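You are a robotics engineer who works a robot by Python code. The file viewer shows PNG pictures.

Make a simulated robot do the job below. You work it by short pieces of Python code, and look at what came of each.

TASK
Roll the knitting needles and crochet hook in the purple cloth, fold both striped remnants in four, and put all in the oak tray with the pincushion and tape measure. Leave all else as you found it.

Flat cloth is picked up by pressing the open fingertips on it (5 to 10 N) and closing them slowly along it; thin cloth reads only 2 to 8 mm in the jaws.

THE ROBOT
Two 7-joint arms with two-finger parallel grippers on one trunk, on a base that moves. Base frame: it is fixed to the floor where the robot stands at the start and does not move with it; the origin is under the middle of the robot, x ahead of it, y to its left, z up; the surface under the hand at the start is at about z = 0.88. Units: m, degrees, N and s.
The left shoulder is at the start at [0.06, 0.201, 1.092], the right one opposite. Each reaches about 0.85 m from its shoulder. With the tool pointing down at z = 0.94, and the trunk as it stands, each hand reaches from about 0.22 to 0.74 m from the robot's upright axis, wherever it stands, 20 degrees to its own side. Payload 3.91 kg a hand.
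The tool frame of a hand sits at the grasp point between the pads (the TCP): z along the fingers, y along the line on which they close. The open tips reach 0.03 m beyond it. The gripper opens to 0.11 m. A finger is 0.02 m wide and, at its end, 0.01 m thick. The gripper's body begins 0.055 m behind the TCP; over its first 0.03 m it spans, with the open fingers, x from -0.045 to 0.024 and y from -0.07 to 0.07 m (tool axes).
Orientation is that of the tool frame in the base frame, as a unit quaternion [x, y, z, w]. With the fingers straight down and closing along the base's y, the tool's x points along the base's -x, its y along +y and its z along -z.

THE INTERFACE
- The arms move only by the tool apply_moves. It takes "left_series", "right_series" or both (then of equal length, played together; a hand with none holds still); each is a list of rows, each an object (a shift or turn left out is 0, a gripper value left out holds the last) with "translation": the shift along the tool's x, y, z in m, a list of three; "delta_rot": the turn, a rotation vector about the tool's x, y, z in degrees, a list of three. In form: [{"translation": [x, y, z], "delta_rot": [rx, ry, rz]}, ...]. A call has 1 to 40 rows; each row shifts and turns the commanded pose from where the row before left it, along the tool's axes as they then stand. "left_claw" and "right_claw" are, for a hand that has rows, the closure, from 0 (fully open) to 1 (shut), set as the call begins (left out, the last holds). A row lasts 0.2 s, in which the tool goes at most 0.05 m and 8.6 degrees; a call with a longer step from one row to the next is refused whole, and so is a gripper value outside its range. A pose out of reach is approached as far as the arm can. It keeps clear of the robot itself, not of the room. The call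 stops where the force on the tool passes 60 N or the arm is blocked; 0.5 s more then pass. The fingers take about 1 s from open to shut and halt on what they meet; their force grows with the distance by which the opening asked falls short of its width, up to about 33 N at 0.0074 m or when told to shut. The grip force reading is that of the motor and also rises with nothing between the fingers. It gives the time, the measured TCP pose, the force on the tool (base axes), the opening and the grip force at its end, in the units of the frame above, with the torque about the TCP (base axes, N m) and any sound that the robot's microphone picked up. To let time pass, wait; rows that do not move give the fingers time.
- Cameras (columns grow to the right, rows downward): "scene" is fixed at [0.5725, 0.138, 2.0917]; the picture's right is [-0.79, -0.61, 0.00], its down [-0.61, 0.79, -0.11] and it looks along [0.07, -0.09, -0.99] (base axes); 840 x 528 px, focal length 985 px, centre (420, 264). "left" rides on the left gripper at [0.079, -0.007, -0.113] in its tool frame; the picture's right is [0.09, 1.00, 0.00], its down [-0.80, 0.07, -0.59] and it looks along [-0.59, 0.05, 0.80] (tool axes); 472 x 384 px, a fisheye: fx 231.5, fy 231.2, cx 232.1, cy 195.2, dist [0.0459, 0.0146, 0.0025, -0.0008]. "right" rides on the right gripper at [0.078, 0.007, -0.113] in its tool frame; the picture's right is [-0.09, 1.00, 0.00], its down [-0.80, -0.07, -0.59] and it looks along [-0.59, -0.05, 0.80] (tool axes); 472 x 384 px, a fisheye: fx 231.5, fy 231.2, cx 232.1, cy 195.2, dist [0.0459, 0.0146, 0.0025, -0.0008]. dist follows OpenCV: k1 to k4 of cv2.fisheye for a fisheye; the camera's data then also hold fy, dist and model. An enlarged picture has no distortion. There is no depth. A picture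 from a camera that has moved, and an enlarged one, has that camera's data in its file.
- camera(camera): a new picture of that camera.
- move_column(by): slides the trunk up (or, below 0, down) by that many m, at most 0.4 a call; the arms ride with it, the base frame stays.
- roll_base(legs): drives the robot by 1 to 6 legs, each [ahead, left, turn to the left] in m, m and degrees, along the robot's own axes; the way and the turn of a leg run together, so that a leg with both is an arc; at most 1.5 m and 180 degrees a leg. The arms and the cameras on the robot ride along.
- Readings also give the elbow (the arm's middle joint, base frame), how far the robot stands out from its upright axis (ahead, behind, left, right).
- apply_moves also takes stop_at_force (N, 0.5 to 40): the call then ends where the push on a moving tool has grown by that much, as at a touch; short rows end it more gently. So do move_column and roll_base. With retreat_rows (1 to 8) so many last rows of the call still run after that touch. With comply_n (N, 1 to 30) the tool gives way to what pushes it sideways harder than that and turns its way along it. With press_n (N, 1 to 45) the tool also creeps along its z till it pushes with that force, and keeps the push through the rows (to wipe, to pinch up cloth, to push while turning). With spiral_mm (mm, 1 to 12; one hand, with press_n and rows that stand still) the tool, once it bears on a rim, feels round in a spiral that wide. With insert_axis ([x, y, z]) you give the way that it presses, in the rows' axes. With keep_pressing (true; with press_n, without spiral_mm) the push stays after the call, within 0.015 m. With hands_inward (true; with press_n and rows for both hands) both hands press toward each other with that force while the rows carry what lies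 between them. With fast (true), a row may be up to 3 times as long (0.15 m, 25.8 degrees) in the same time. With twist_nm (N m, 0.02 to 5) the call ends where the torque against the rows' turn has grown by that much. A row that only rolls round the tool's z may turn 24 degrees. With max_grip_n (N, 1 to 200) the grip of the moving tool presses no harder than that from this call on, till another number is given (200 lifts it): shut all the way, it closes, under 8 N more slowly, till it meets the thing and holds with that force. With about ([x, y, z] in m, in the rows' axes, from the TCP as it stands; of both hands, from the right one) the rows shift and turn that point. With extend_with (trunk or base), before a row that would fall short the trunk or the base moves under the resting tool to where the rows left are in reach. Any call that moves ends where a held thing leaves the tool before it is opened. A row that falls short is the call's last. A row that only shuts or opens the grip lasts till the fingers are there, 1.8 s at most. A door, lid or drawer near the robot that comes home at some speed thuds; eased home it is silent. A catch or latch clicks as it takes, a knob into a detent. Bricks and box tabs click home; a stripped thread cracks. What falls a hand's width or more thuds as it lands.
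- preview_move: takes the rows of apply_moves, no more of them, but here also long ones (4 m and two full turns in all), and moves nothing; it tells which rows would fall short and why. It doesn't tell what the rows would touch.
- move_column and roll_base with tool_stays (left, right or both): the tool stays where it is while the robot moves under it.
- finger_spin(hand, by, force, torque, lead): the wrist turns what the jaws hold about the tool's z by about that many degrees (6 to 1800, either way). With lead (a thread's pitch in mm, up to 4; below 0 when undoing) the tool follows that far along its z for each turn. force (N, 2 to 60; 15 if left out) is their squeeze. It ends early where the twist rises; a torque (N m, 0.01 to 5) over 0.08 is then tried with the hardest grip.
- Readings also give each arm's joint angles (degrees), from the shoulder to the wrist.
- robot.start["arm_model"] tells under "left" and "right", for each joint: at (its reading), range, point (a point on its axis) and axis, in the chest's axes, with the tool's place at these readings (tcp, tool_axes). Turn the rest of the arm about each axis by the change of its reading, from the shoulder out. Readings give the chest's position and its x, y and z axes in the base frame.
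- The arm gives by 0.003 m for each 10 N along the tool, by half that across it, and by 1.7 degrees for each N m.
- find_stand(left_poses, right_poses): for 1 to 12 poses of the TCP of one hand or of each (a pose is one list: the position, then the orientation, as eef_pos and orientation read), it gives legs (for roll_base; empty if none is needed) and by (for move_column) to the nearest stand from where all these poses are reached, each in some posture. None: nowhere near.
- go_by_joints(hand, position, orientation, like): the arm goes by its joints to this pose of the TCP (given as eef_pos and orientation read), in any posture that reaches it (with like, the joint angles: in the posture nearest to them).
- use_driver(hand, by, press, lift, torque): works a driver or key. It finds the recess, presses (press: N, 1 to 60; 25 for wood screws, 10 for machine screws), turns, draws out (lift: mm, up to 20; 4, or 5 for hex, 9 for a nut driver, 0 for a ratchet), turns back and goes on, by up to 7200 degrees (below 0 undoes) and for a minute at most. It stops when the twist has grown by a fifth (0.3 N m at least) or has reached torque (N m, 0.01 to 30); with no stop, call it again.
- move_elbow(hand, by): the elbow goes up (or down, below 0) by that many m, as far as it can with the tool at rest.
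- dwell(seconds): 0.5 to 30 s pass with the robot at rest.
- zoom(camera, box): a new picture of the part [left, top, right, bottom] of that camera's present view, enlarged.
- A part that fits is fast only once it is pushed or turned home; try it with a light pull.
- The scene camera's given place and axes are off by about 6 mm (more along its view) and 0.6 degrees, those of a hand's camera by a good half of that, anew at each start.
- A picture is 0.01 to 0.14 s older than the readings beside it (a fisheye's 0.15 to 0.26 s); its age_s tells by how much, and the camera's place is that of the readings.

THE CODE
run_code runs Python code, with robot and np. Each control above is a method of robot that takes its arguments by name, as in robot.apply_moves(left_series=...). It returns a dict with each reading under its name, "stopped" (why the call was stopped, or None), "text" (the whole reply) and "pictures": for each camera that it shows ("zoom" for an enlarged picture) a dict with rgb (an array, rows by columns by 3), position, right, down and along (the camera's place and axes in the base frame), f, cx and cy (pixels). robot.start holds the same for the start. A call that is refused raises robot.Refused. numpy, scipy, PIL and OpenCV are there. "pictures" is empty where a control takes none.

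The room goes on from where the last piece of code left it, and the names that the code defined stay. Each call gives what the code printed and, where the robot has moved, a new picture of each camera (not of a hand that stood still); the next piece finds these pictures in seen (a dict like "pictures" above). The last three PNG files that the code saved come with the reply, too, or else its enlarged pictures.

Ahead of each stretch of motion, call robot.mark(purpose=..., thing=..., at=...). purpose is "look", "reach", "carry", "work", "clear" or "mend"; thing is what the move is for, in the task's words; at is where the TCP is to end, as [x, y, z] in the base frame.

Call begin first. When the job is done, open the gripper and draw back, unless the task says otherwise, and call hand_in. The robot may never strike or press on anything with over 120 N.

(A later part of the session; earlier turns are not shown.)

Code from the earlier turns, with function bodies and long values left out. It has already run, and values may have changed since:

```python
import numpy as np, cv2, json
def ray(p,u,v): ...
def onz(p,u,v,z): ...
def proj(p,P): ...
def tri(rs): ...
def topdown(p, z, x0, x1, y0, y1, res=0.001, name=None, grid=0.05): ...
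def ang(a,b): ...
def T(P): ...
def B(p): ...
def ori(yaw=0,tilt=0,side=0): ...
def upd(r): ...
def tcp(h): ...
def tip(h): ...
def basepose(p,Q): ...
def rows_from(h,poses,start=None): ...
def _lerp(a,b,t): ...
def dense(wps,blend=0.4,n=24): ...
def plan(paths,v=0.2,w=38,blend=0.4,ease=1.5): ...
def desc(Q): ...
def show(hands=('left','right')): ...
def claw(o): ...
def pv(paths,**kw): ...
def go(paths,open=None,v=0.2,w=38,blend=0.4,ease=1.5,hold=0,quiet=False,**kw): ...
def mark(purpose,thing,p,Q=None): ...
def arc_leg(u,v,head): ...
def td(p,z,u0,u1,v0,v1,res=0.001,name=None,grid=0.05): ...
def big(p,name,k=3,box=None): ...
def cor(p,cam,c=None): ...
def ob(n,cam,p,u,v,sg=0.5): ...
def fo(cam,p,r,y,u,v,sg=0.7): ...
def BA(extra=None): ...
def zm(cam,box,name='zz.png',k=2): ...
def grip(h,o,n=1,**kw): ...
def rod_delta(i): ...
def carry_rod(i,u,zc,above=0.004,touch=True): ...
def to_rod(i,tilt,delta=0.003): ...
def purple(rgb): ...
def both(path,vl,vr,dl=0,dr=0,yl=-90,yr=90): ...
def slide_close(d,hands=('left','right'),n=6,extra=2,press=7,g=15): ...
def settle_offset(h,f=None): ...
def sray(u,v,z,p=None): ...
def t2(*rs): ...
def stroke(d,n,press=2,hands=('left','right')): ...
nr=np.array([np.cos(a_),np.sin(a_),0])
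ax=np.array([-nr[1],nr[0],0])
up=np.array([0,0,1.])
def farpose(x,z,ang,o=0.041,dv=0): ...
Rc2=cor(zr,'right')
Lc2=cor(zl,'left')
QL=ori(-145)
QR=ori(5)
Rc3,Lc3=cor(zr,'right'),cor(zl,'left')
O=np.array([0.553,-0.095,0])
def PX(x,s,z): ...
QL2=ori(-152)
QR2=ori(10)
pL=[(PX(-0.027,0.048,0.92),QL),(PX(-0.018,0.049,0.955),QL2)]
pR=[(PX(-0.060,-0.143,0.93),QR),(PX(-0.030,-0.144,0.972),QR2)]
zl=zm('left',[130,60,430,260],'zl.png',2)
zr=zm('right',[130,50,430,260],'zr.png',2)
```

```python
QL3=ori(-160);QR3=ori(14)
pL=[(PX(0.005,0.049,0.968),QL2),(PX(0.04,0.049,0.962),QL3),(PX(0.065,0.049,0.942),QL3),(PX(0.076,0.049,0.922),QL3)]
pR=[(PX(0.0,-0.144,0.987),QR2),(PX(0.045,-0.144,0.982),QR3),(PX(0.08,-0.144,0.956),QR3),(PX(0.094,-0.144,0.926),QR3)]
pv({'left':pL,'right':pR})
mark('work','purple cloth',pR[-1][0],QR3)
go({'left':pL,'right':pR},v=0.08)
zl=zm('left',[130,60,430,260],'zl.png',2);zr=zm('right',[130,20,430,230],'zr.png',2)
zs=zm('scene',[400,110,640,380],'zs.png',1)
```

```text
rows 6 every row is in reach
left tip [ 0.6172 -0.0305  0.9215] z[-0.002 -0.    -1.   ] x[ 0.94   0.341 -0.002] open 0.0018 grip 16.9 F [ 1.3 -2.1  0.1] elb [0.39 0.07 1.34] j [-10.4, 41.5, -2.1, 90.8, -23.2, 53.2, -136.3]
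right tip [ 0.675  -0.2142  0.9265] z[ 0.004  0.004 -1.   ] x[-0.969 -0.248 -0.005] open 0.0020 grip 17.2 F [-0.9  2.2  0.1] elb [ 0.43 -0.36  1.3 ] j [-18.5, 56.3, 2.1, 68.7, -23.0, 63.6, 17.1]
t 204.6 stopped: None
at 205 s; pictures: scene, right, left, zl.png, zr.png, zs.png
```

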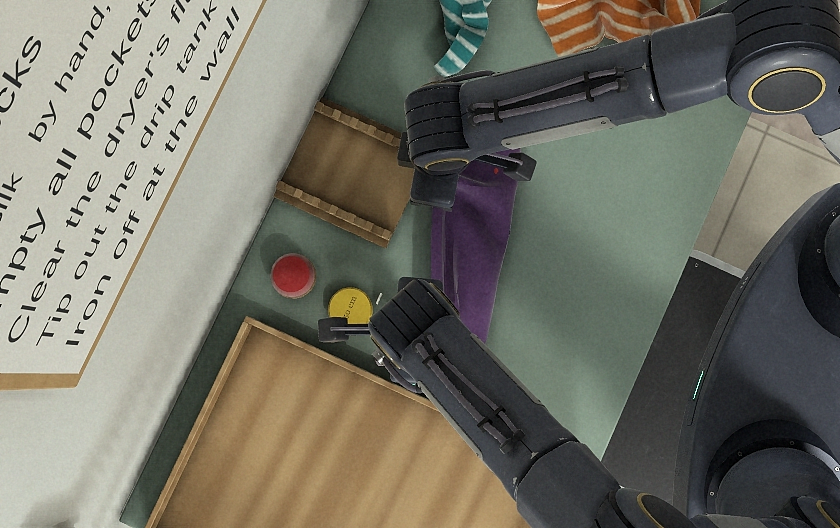

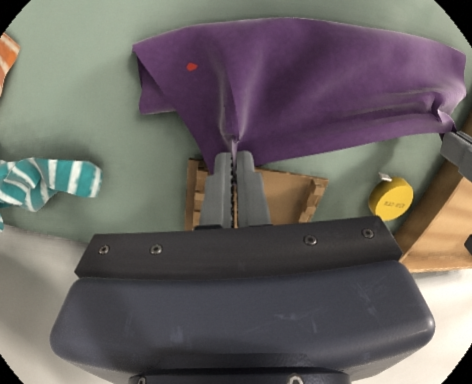

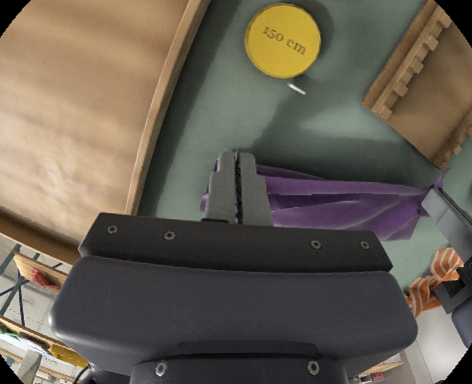

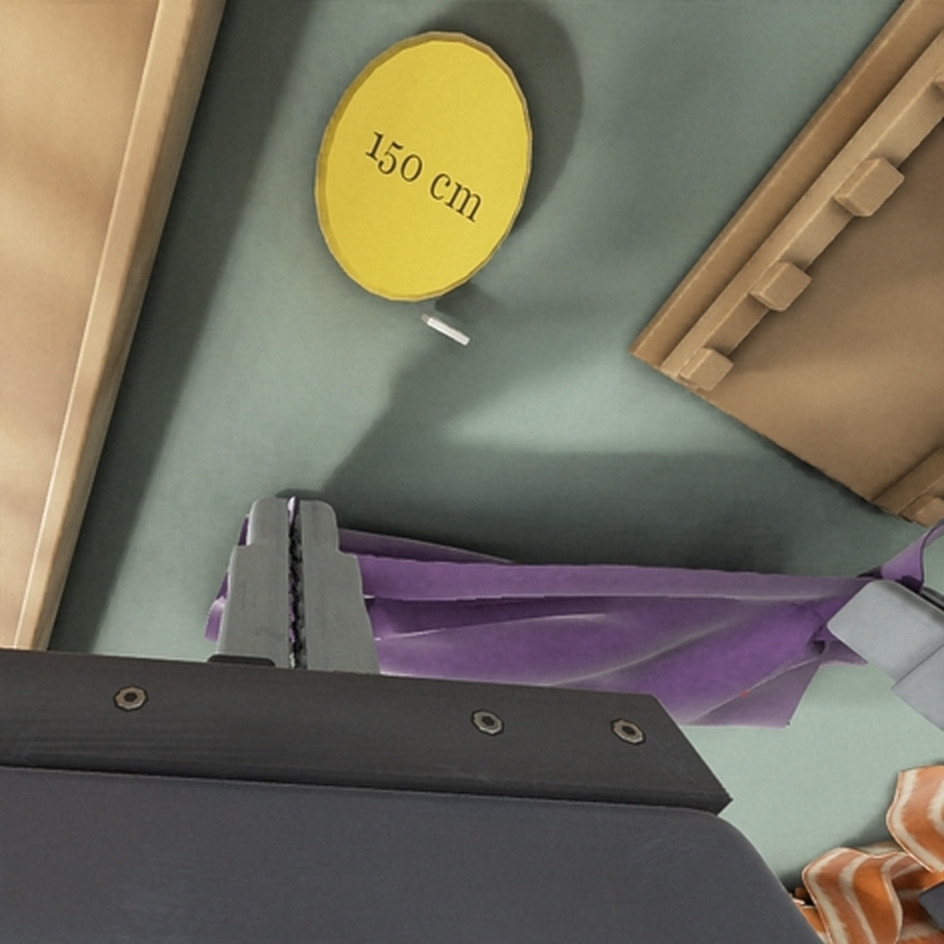

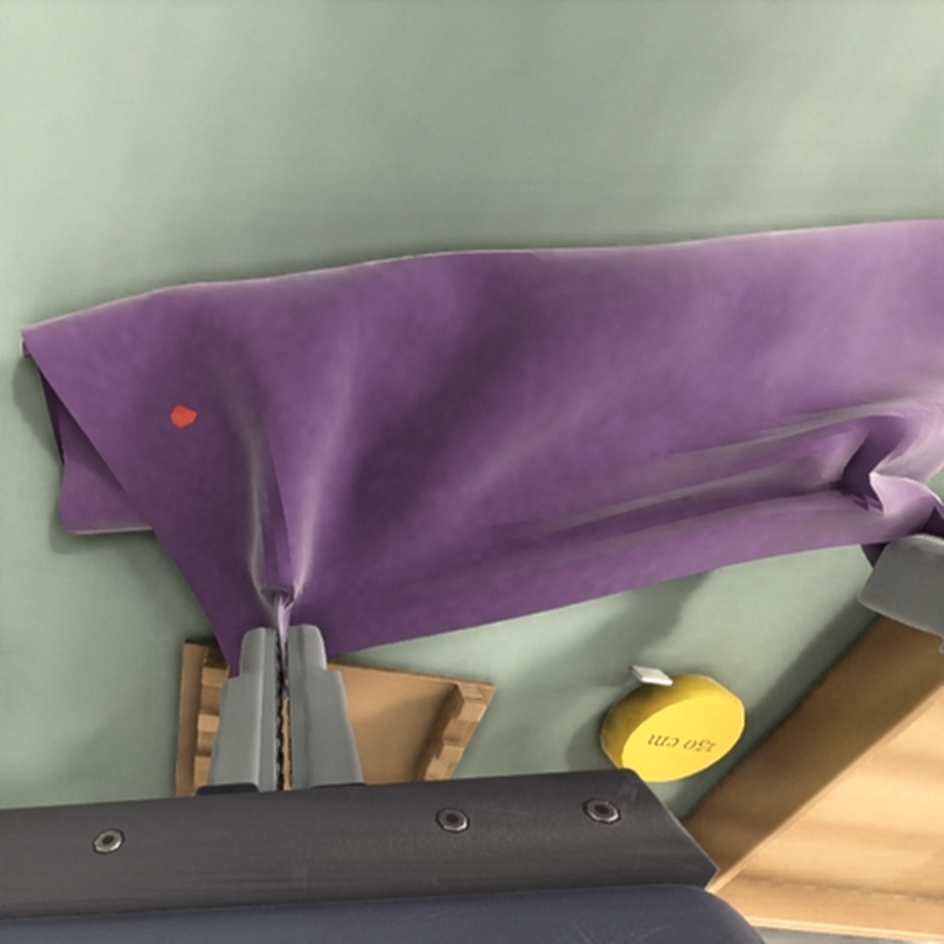

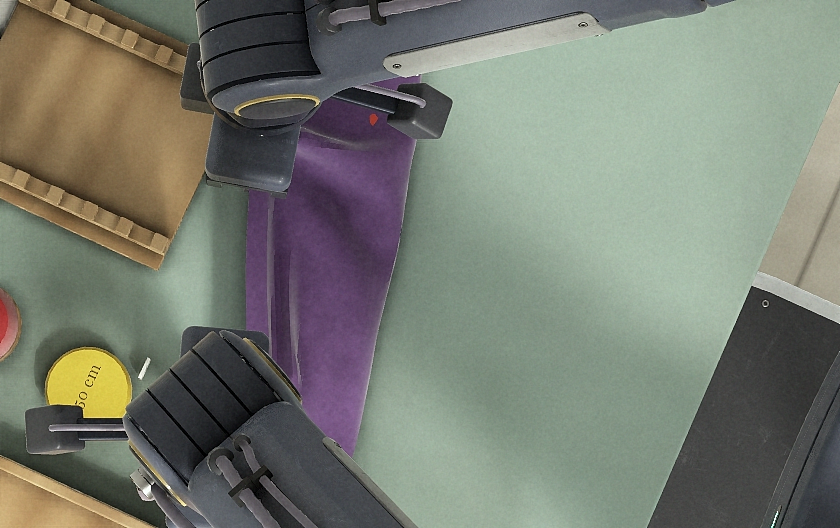

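```python
Rc=cor(zr,'right');Sx=cor(zs,'scene')
td(Sx,0.895,0.50,0.72,-0.34,0.02,res=0.00025,grid=0.02,name='ms.png');
td(Rc,0.895,0.50,0.72,-0.34,0.02,res=0.00025,grid=0.02,name='m.png');
z=zm('right',[150,30,230,110],'zr.png',2)
print(t2(ray(Rc,183/2,416/2),ray(Sx,373,119)))
```

```text
(array([ 0.6163, -0.253 ,  0.8945]), [0.0001, 0.0001])
at 205 s; pictures: ms.png, m.png, zr.png
```

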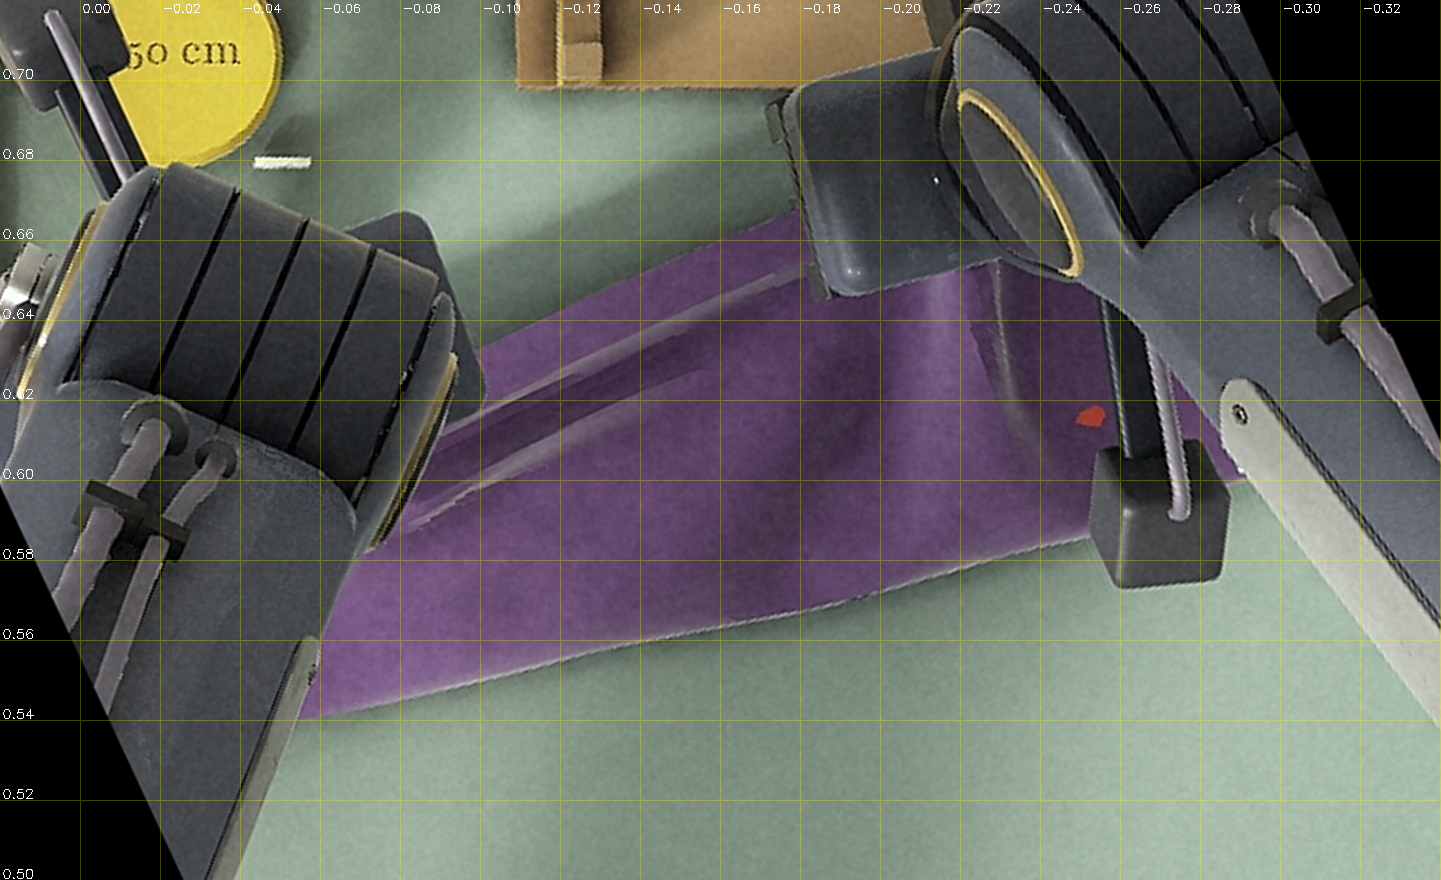

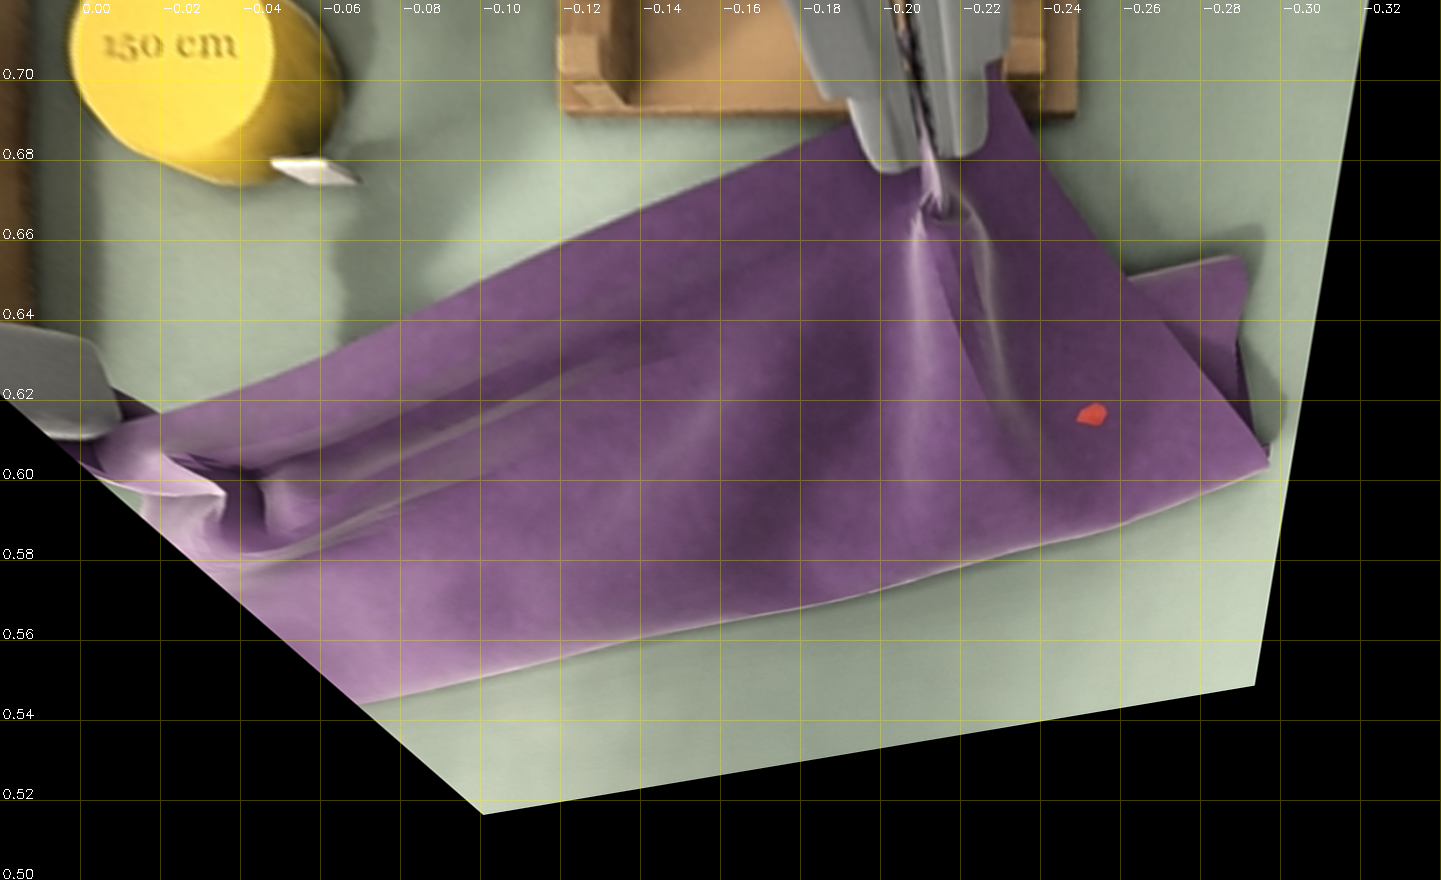

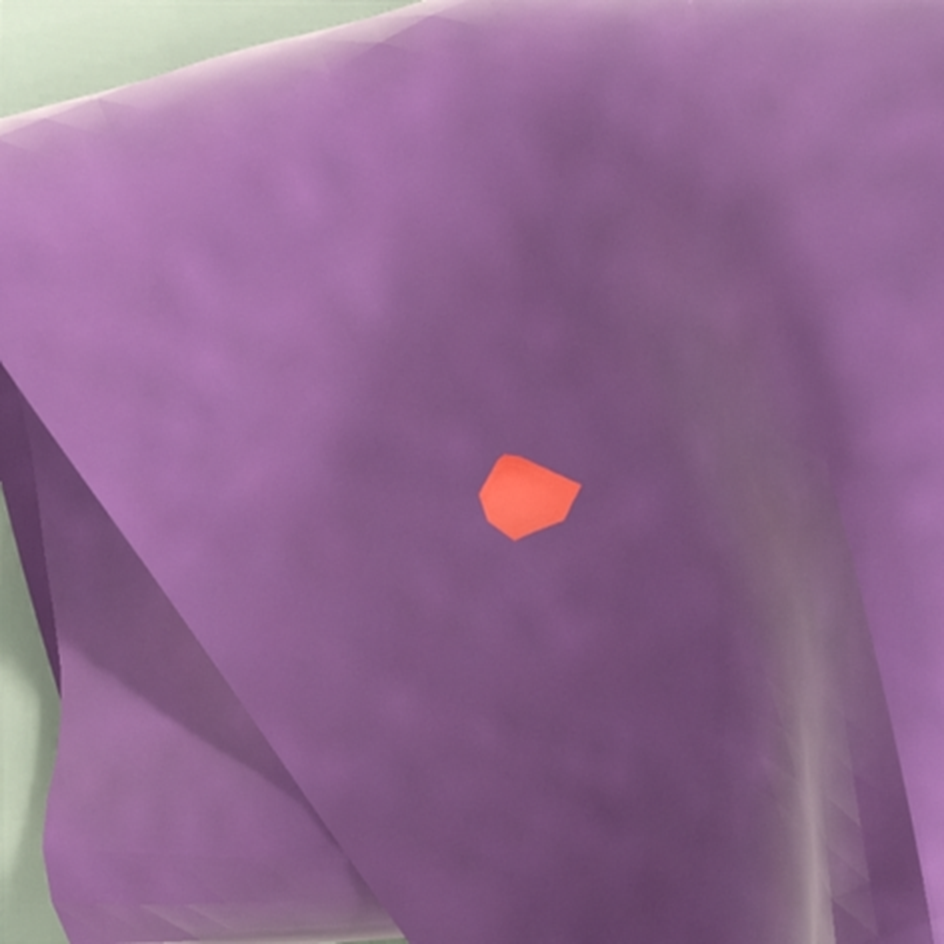

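```python
pL=[(PX(0.090,0.046,0.912),QL3),(PX(0.086,0.045,0.890),QL3)]
pR=[(PX(0.096,-0.145,0.912),QR3),(PX(0.089,-0.146,0.889),QR3)]
mark('work','purple cloth',pR[-1][0],QR3)
go({'left':pL,'right':pR},v=0.05)
zr=zm('right',[130,0,430,210],'zr.png',2)
zl=zm('left',[130,60,430,260],'zl.png',2)
zs=zm('scene',[400,110,640,380],'zs.png',1)
```

```text
left tip [ 0.6269 -0.0328  0.89  ] z[-0.002 -0.    -1.   ] x[ 0.94   0.341 -0.002] open 0.0018 grip 16.6 F [ 0.6 -0.6  0.1] elb [0.41 0.06 1.33] j [-9.4, 46.1, -2.4, 89.2, -24.0, 50.0, -136.0]
right tip [ 0.6719 -0.2187  0.8894] z[-0.004 -0.    -1.   ] x[-0.971 -0.24   0.004] open 0.0020 grip 17.7 F [-0.6  0.9  0.2] elb [ 0.44 -0.36  1.28] j [-16.3, 59.1, 2.9, 70.4, -25.1, 59.6, 18.6]
t 206.7 stopped: None
at 207 s; pictures: scene, right, left, zr.png, zl.png, zs.png
```

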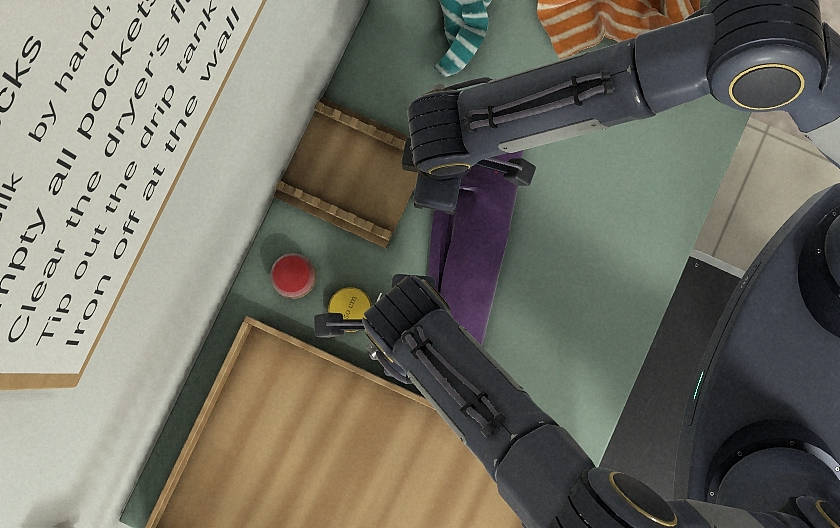

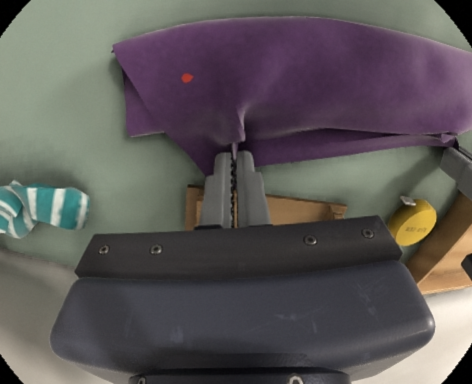

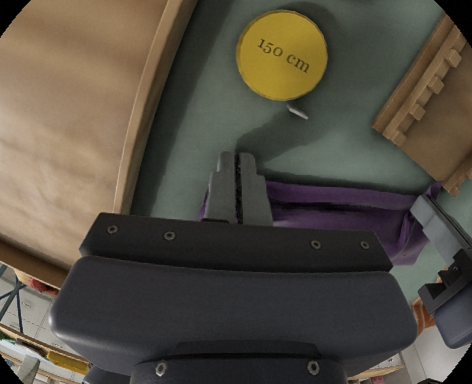

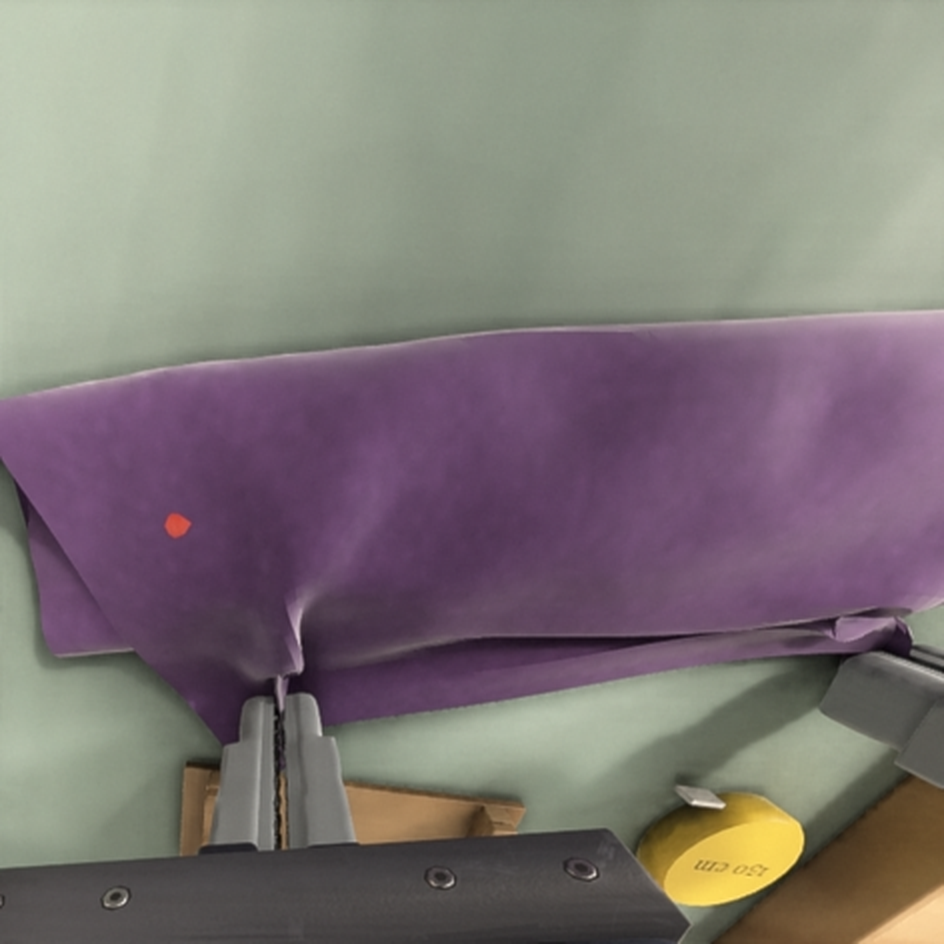

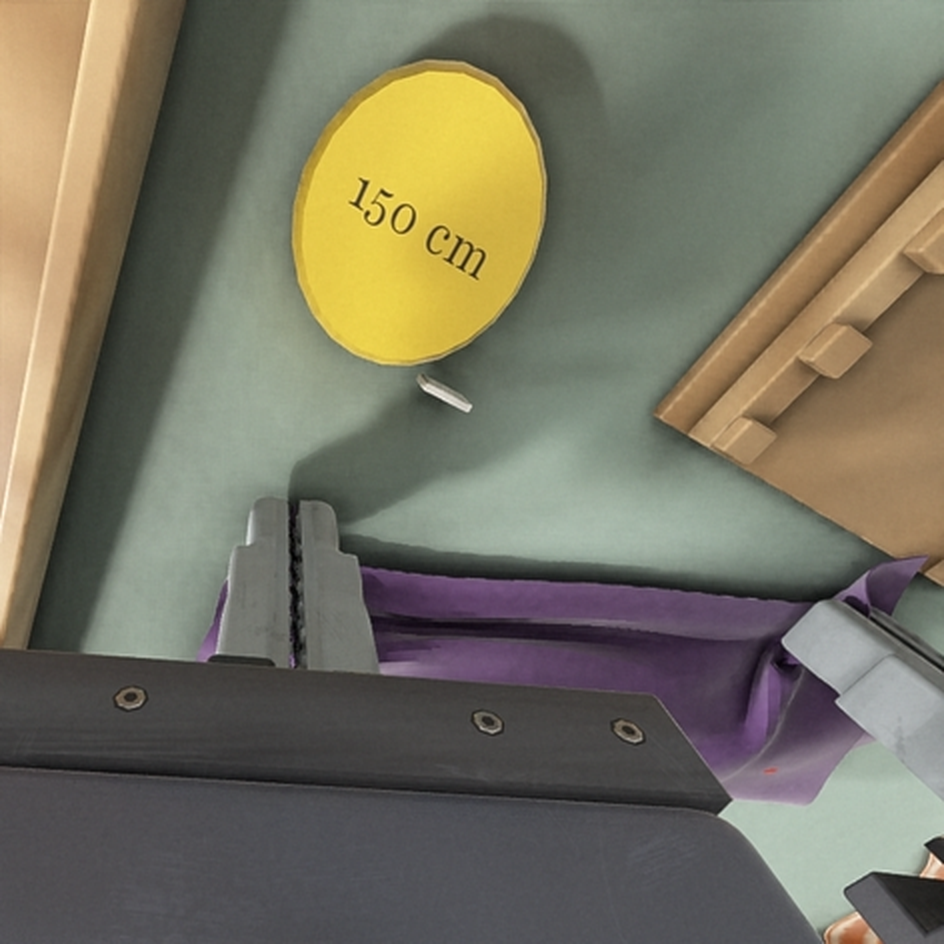

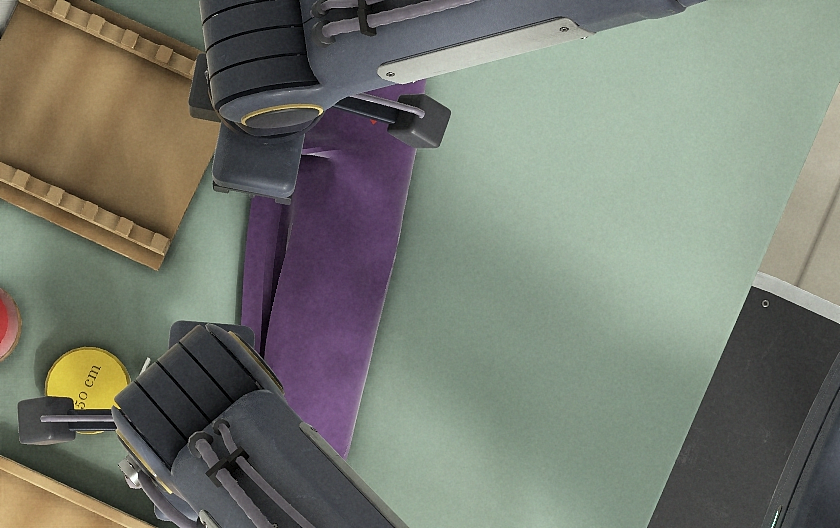

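```python
mark('clear','purple cloth',PX(0.089,-0.146,0.93),QR3)
grip(['left','right'],0.018,max_grip_n=15)
QL=ori(-77.6)
pL=[(PX(0.088,0.045,0.925),QL3),(PX(0.06,0.0,0.955),ori(-120)),(PX(0.031,-0.072,0.955),QL)]
pR=[(PX(0.091,-0.146,0.925),QR3),([0.66,-0.29,0.98],ori(10)),([0.62,-0.40,1.05],ori(0))]
mark('reach','purple cloth',pL[-1][0],QL)
go({'left':pL,'right':pR},v=0.2,blend=0.3)
zl=zm('left',[110,30,370,250],'zl.png',2)
zs=zm('scene',[380,100,620,380],'zs.png',1)
```

```text
left tip [ 0.627  -0.0329  0.8901] z[-0.002 -0.    -1.   ] x[ 0.94   0.341 -0.002] open 0.0178 grip 0.1 F [0.3 0.2 0. ] elb [0.41 0.06 1.33] j [-9.3, 46.1, -2.4, 89.1, -23.9, 50.1, -136.1]
right tip [ 0.6725 -0.22    0.8896] z[-0.006 -0.    -1.   ] x[-0.971 -0.24   0.006] open 0.0180 grip 0.1 F [-0.  -0.2 -0.1] elb [ 0.44 -0.36  1.28] j [-16.2, 59.1, 2.9, 70.3, -25.0, 59.7, 18.4]
t 207.5 stopped: None
left tip [ 0.5984 -0.1592  0.9553] z[-0.004  0.001 -1.   ] x[-0.209  0.978  0.002] open 0.0178 grip 0.1 F [-0.1  0.2 -0.3] elb [ 0.36 -0.04  1.36] j [-38.2, 47.3, -20.2, 85.4, -4.3, 57.3, -52.1]
right tip [ 0.6181 -0.3997  1.0491] z[ 0.004  0.004 -1.   ] x[-1.    -0.001 -0.004] open 0.0180 grip 0.0 F [ 0.3 -0.1  0. ] elb [ 0.32 -0.47  1.38] j [-6.6, 28.3, -0.5, 82.3, -20.6, 72.3, 12.8]
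t 211.2 stopped: None
at 211 s; pictures: scene, right, left, zl.png, zs.png
```

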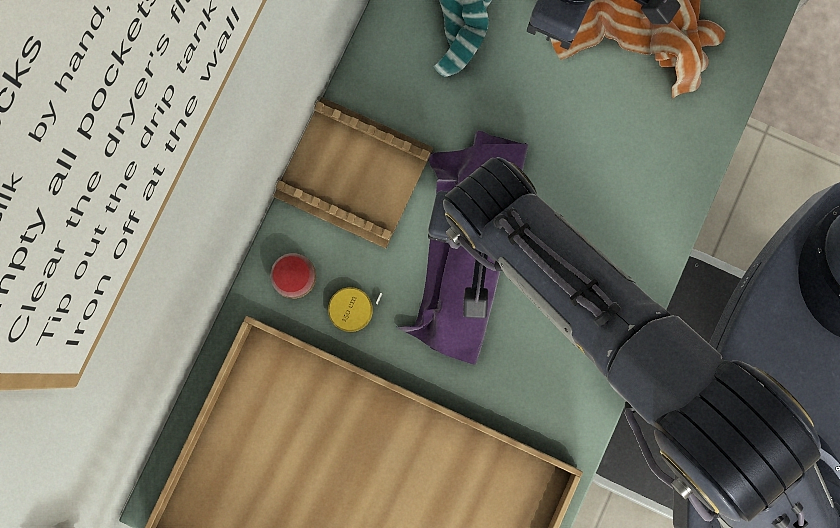

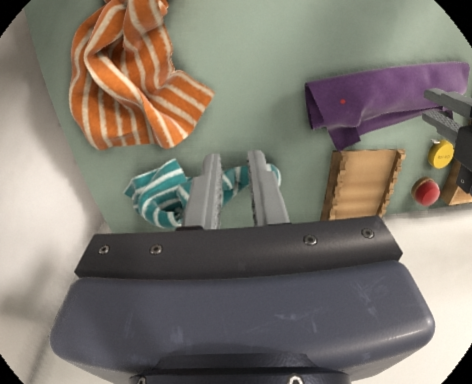

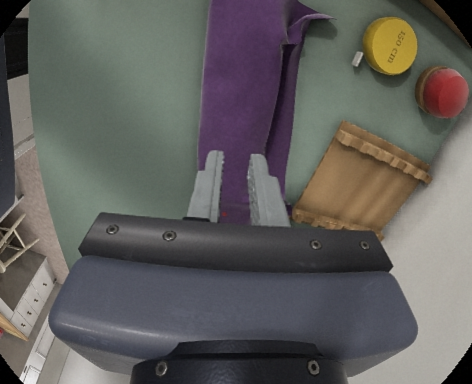

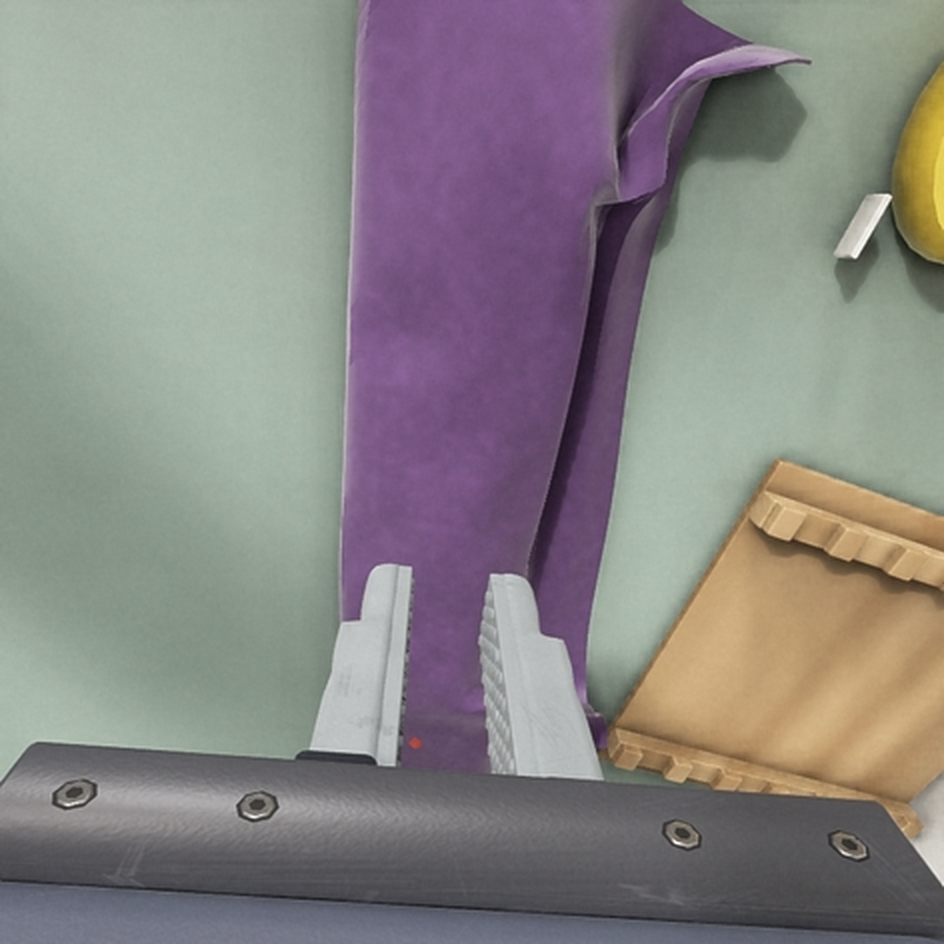

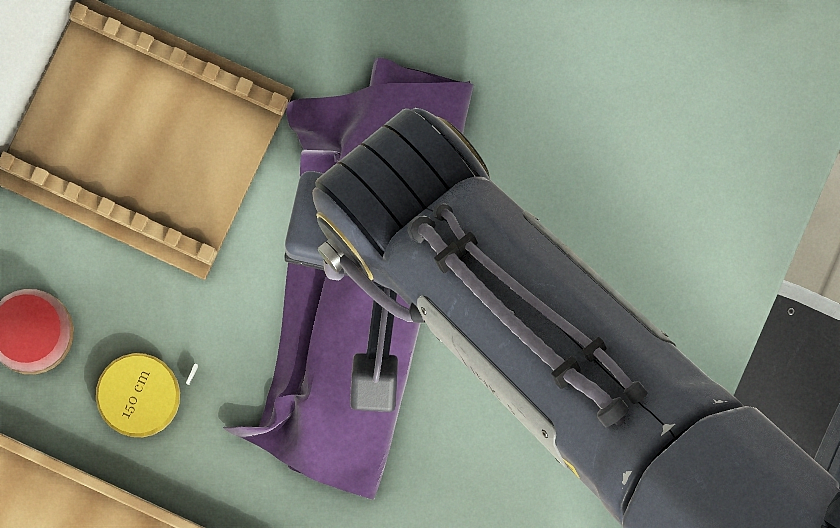

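```python
Sx=cor(zs,'scene');Lc=cor(zl,'left')
z1=zm('right',[290,30,470,190],'z1.png',2)
zo=zm('right',[50,0,230,170],'z2.png',2)
zt=zm('right',[110,130,300,250],'z3.png',2)
zo0,zt0=cor(zo,'right'),cor(zt,'right')
```

```text
at 211 s; pictures: z1.png, z2.png, z3.png
```

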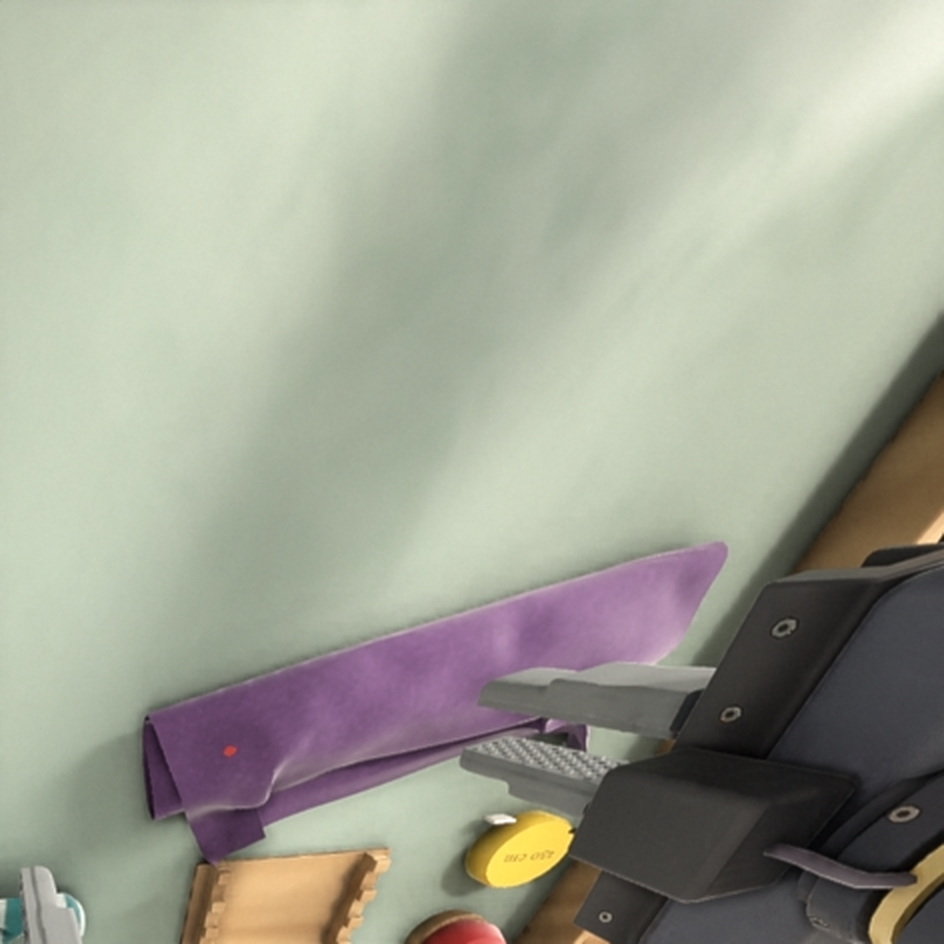

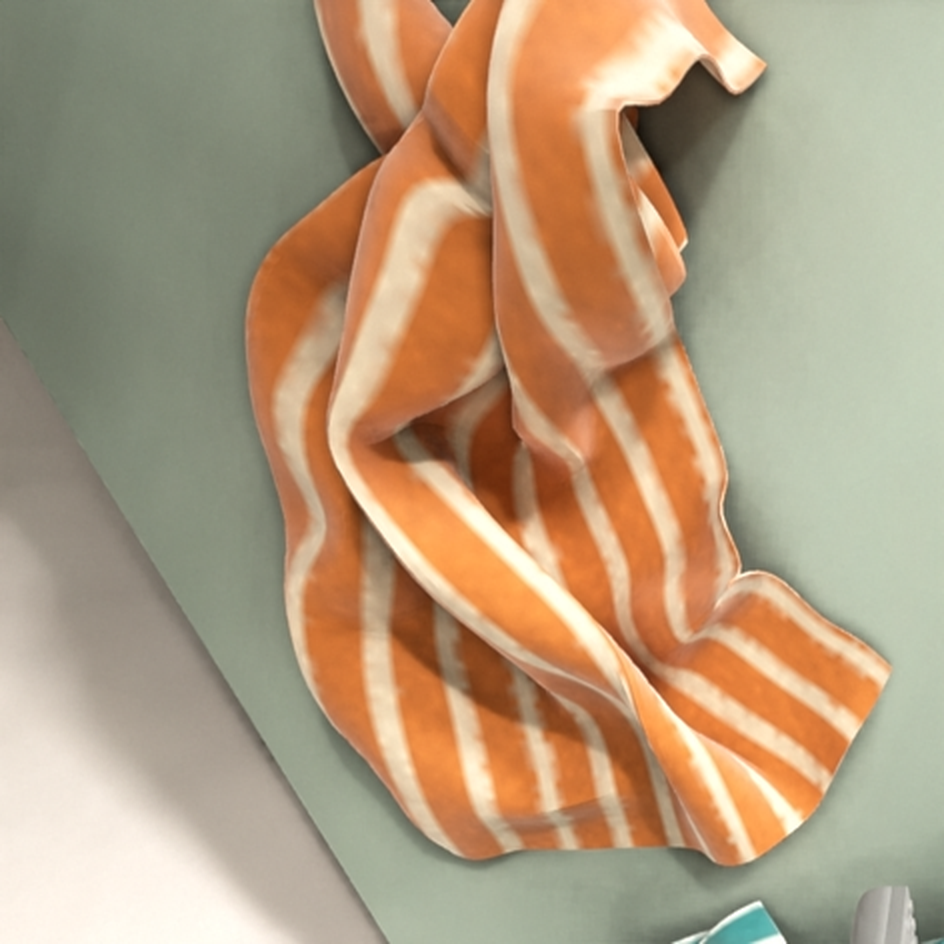

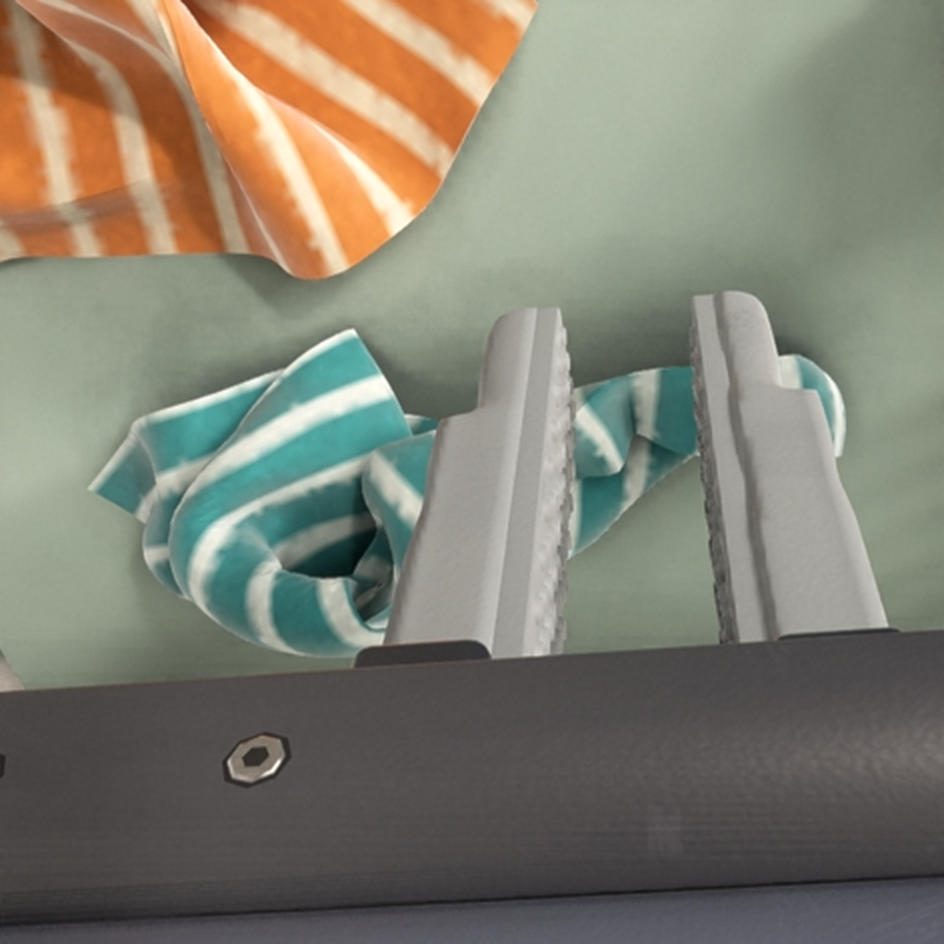

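```python
td(Lc,0.893,0.52,0.70,-0.26,0.0,res=0.00025,grid=0.02,name='m.png');
td(Sx,0.893,0.50,0.72,-0.32,0.02,res=0.00025,grid=0.02,name='ms.png');
```

```text
at 211 s; pictures: m.png, ms.png
```

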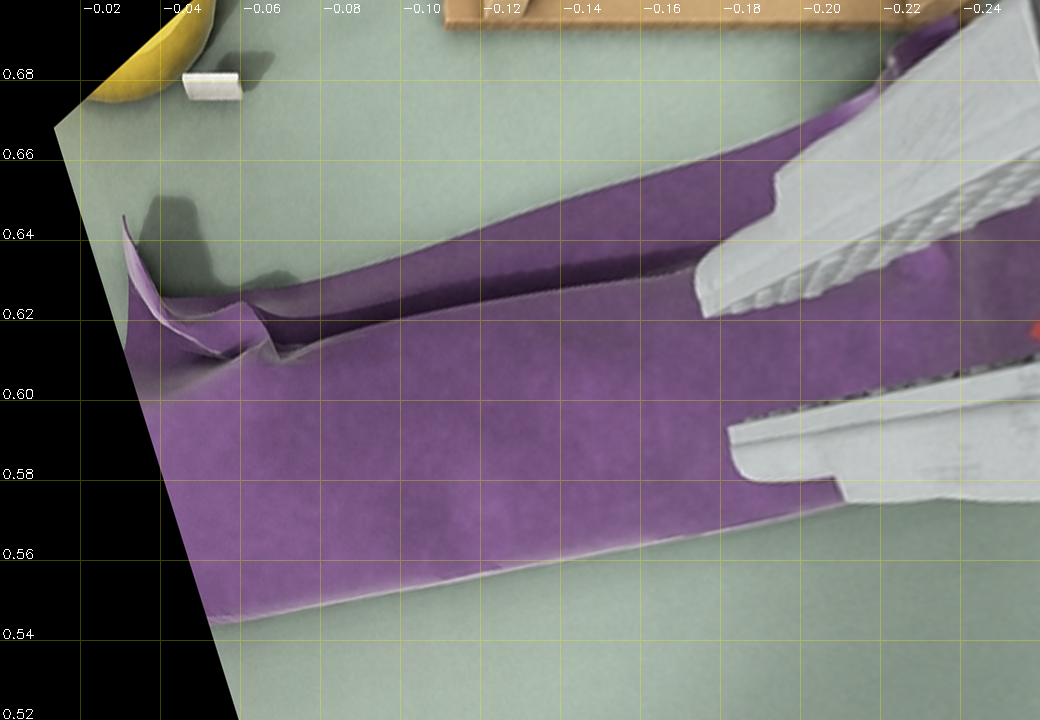

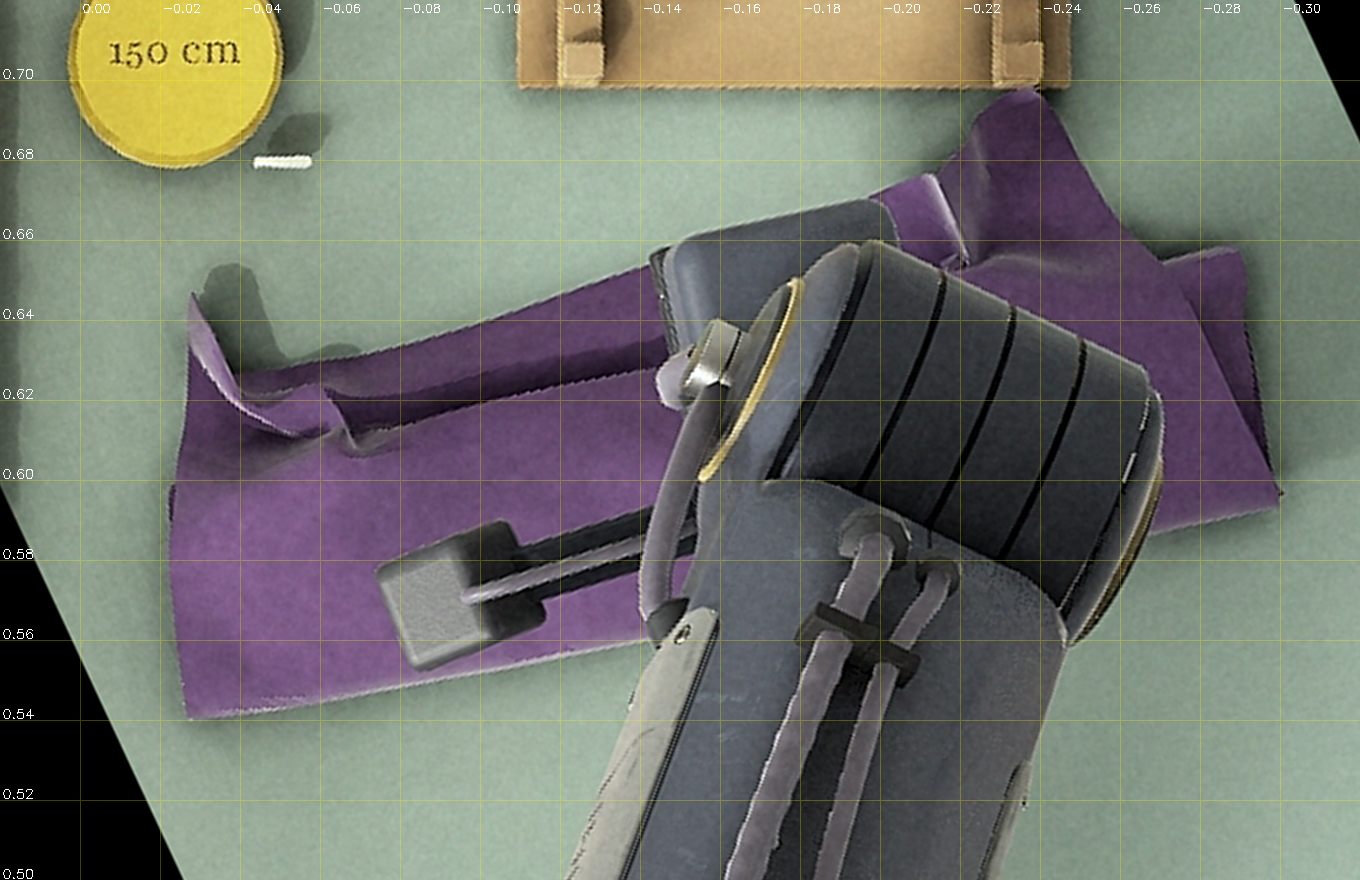

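```python
c=PX(0.034,-0.074,0.8835)
mark('reach','purple roll',c,QL)
go({'left':[(PX(0.034,-0.074,0.925),QL),(c,QL)]},open={'left':0.082},v=0.06,max_grip_n=30)
grip('left',0.030,max_grip_n=5)
zl=zm('left',[110,0,370,230],'zl.png',2)
z1=zm('right',[300,50,470,170],'z1.png',2)
zs=zm('scene',[380,100,620,380],'zs.png',1)
```

```text
left tip [ 0.6029 -0.1598  0.8828] z[ 0.003 -0.    -1.   ] x[-0.216  0.976 -0.001] open 0.0820 grip 0.1 F [ 0.   0.2 -0.2] elb [ 0.39 -0.06  1.33] j [-34.8, 54.8, -19.0, 87.1, -4.2, 47.3, -51.9]
t 213.3 stopped: None
left tip [ 0.6017 -0.1604  0.8832] z[ 0.008  0.003 -1.   ] x[-0.216  0.976  0.001] open 0.0349 grip 5.4 F [0.  0.2 0.7] elb [ 0.39 -0.06  1.33] j [-35.1, 54.7, -19.1, 87.6, -4.5, 46.9, -51.5]
t 217.0 stopped: None
at 219 s; pictures: scene, left, zl.png, z1.png, zs.png
```

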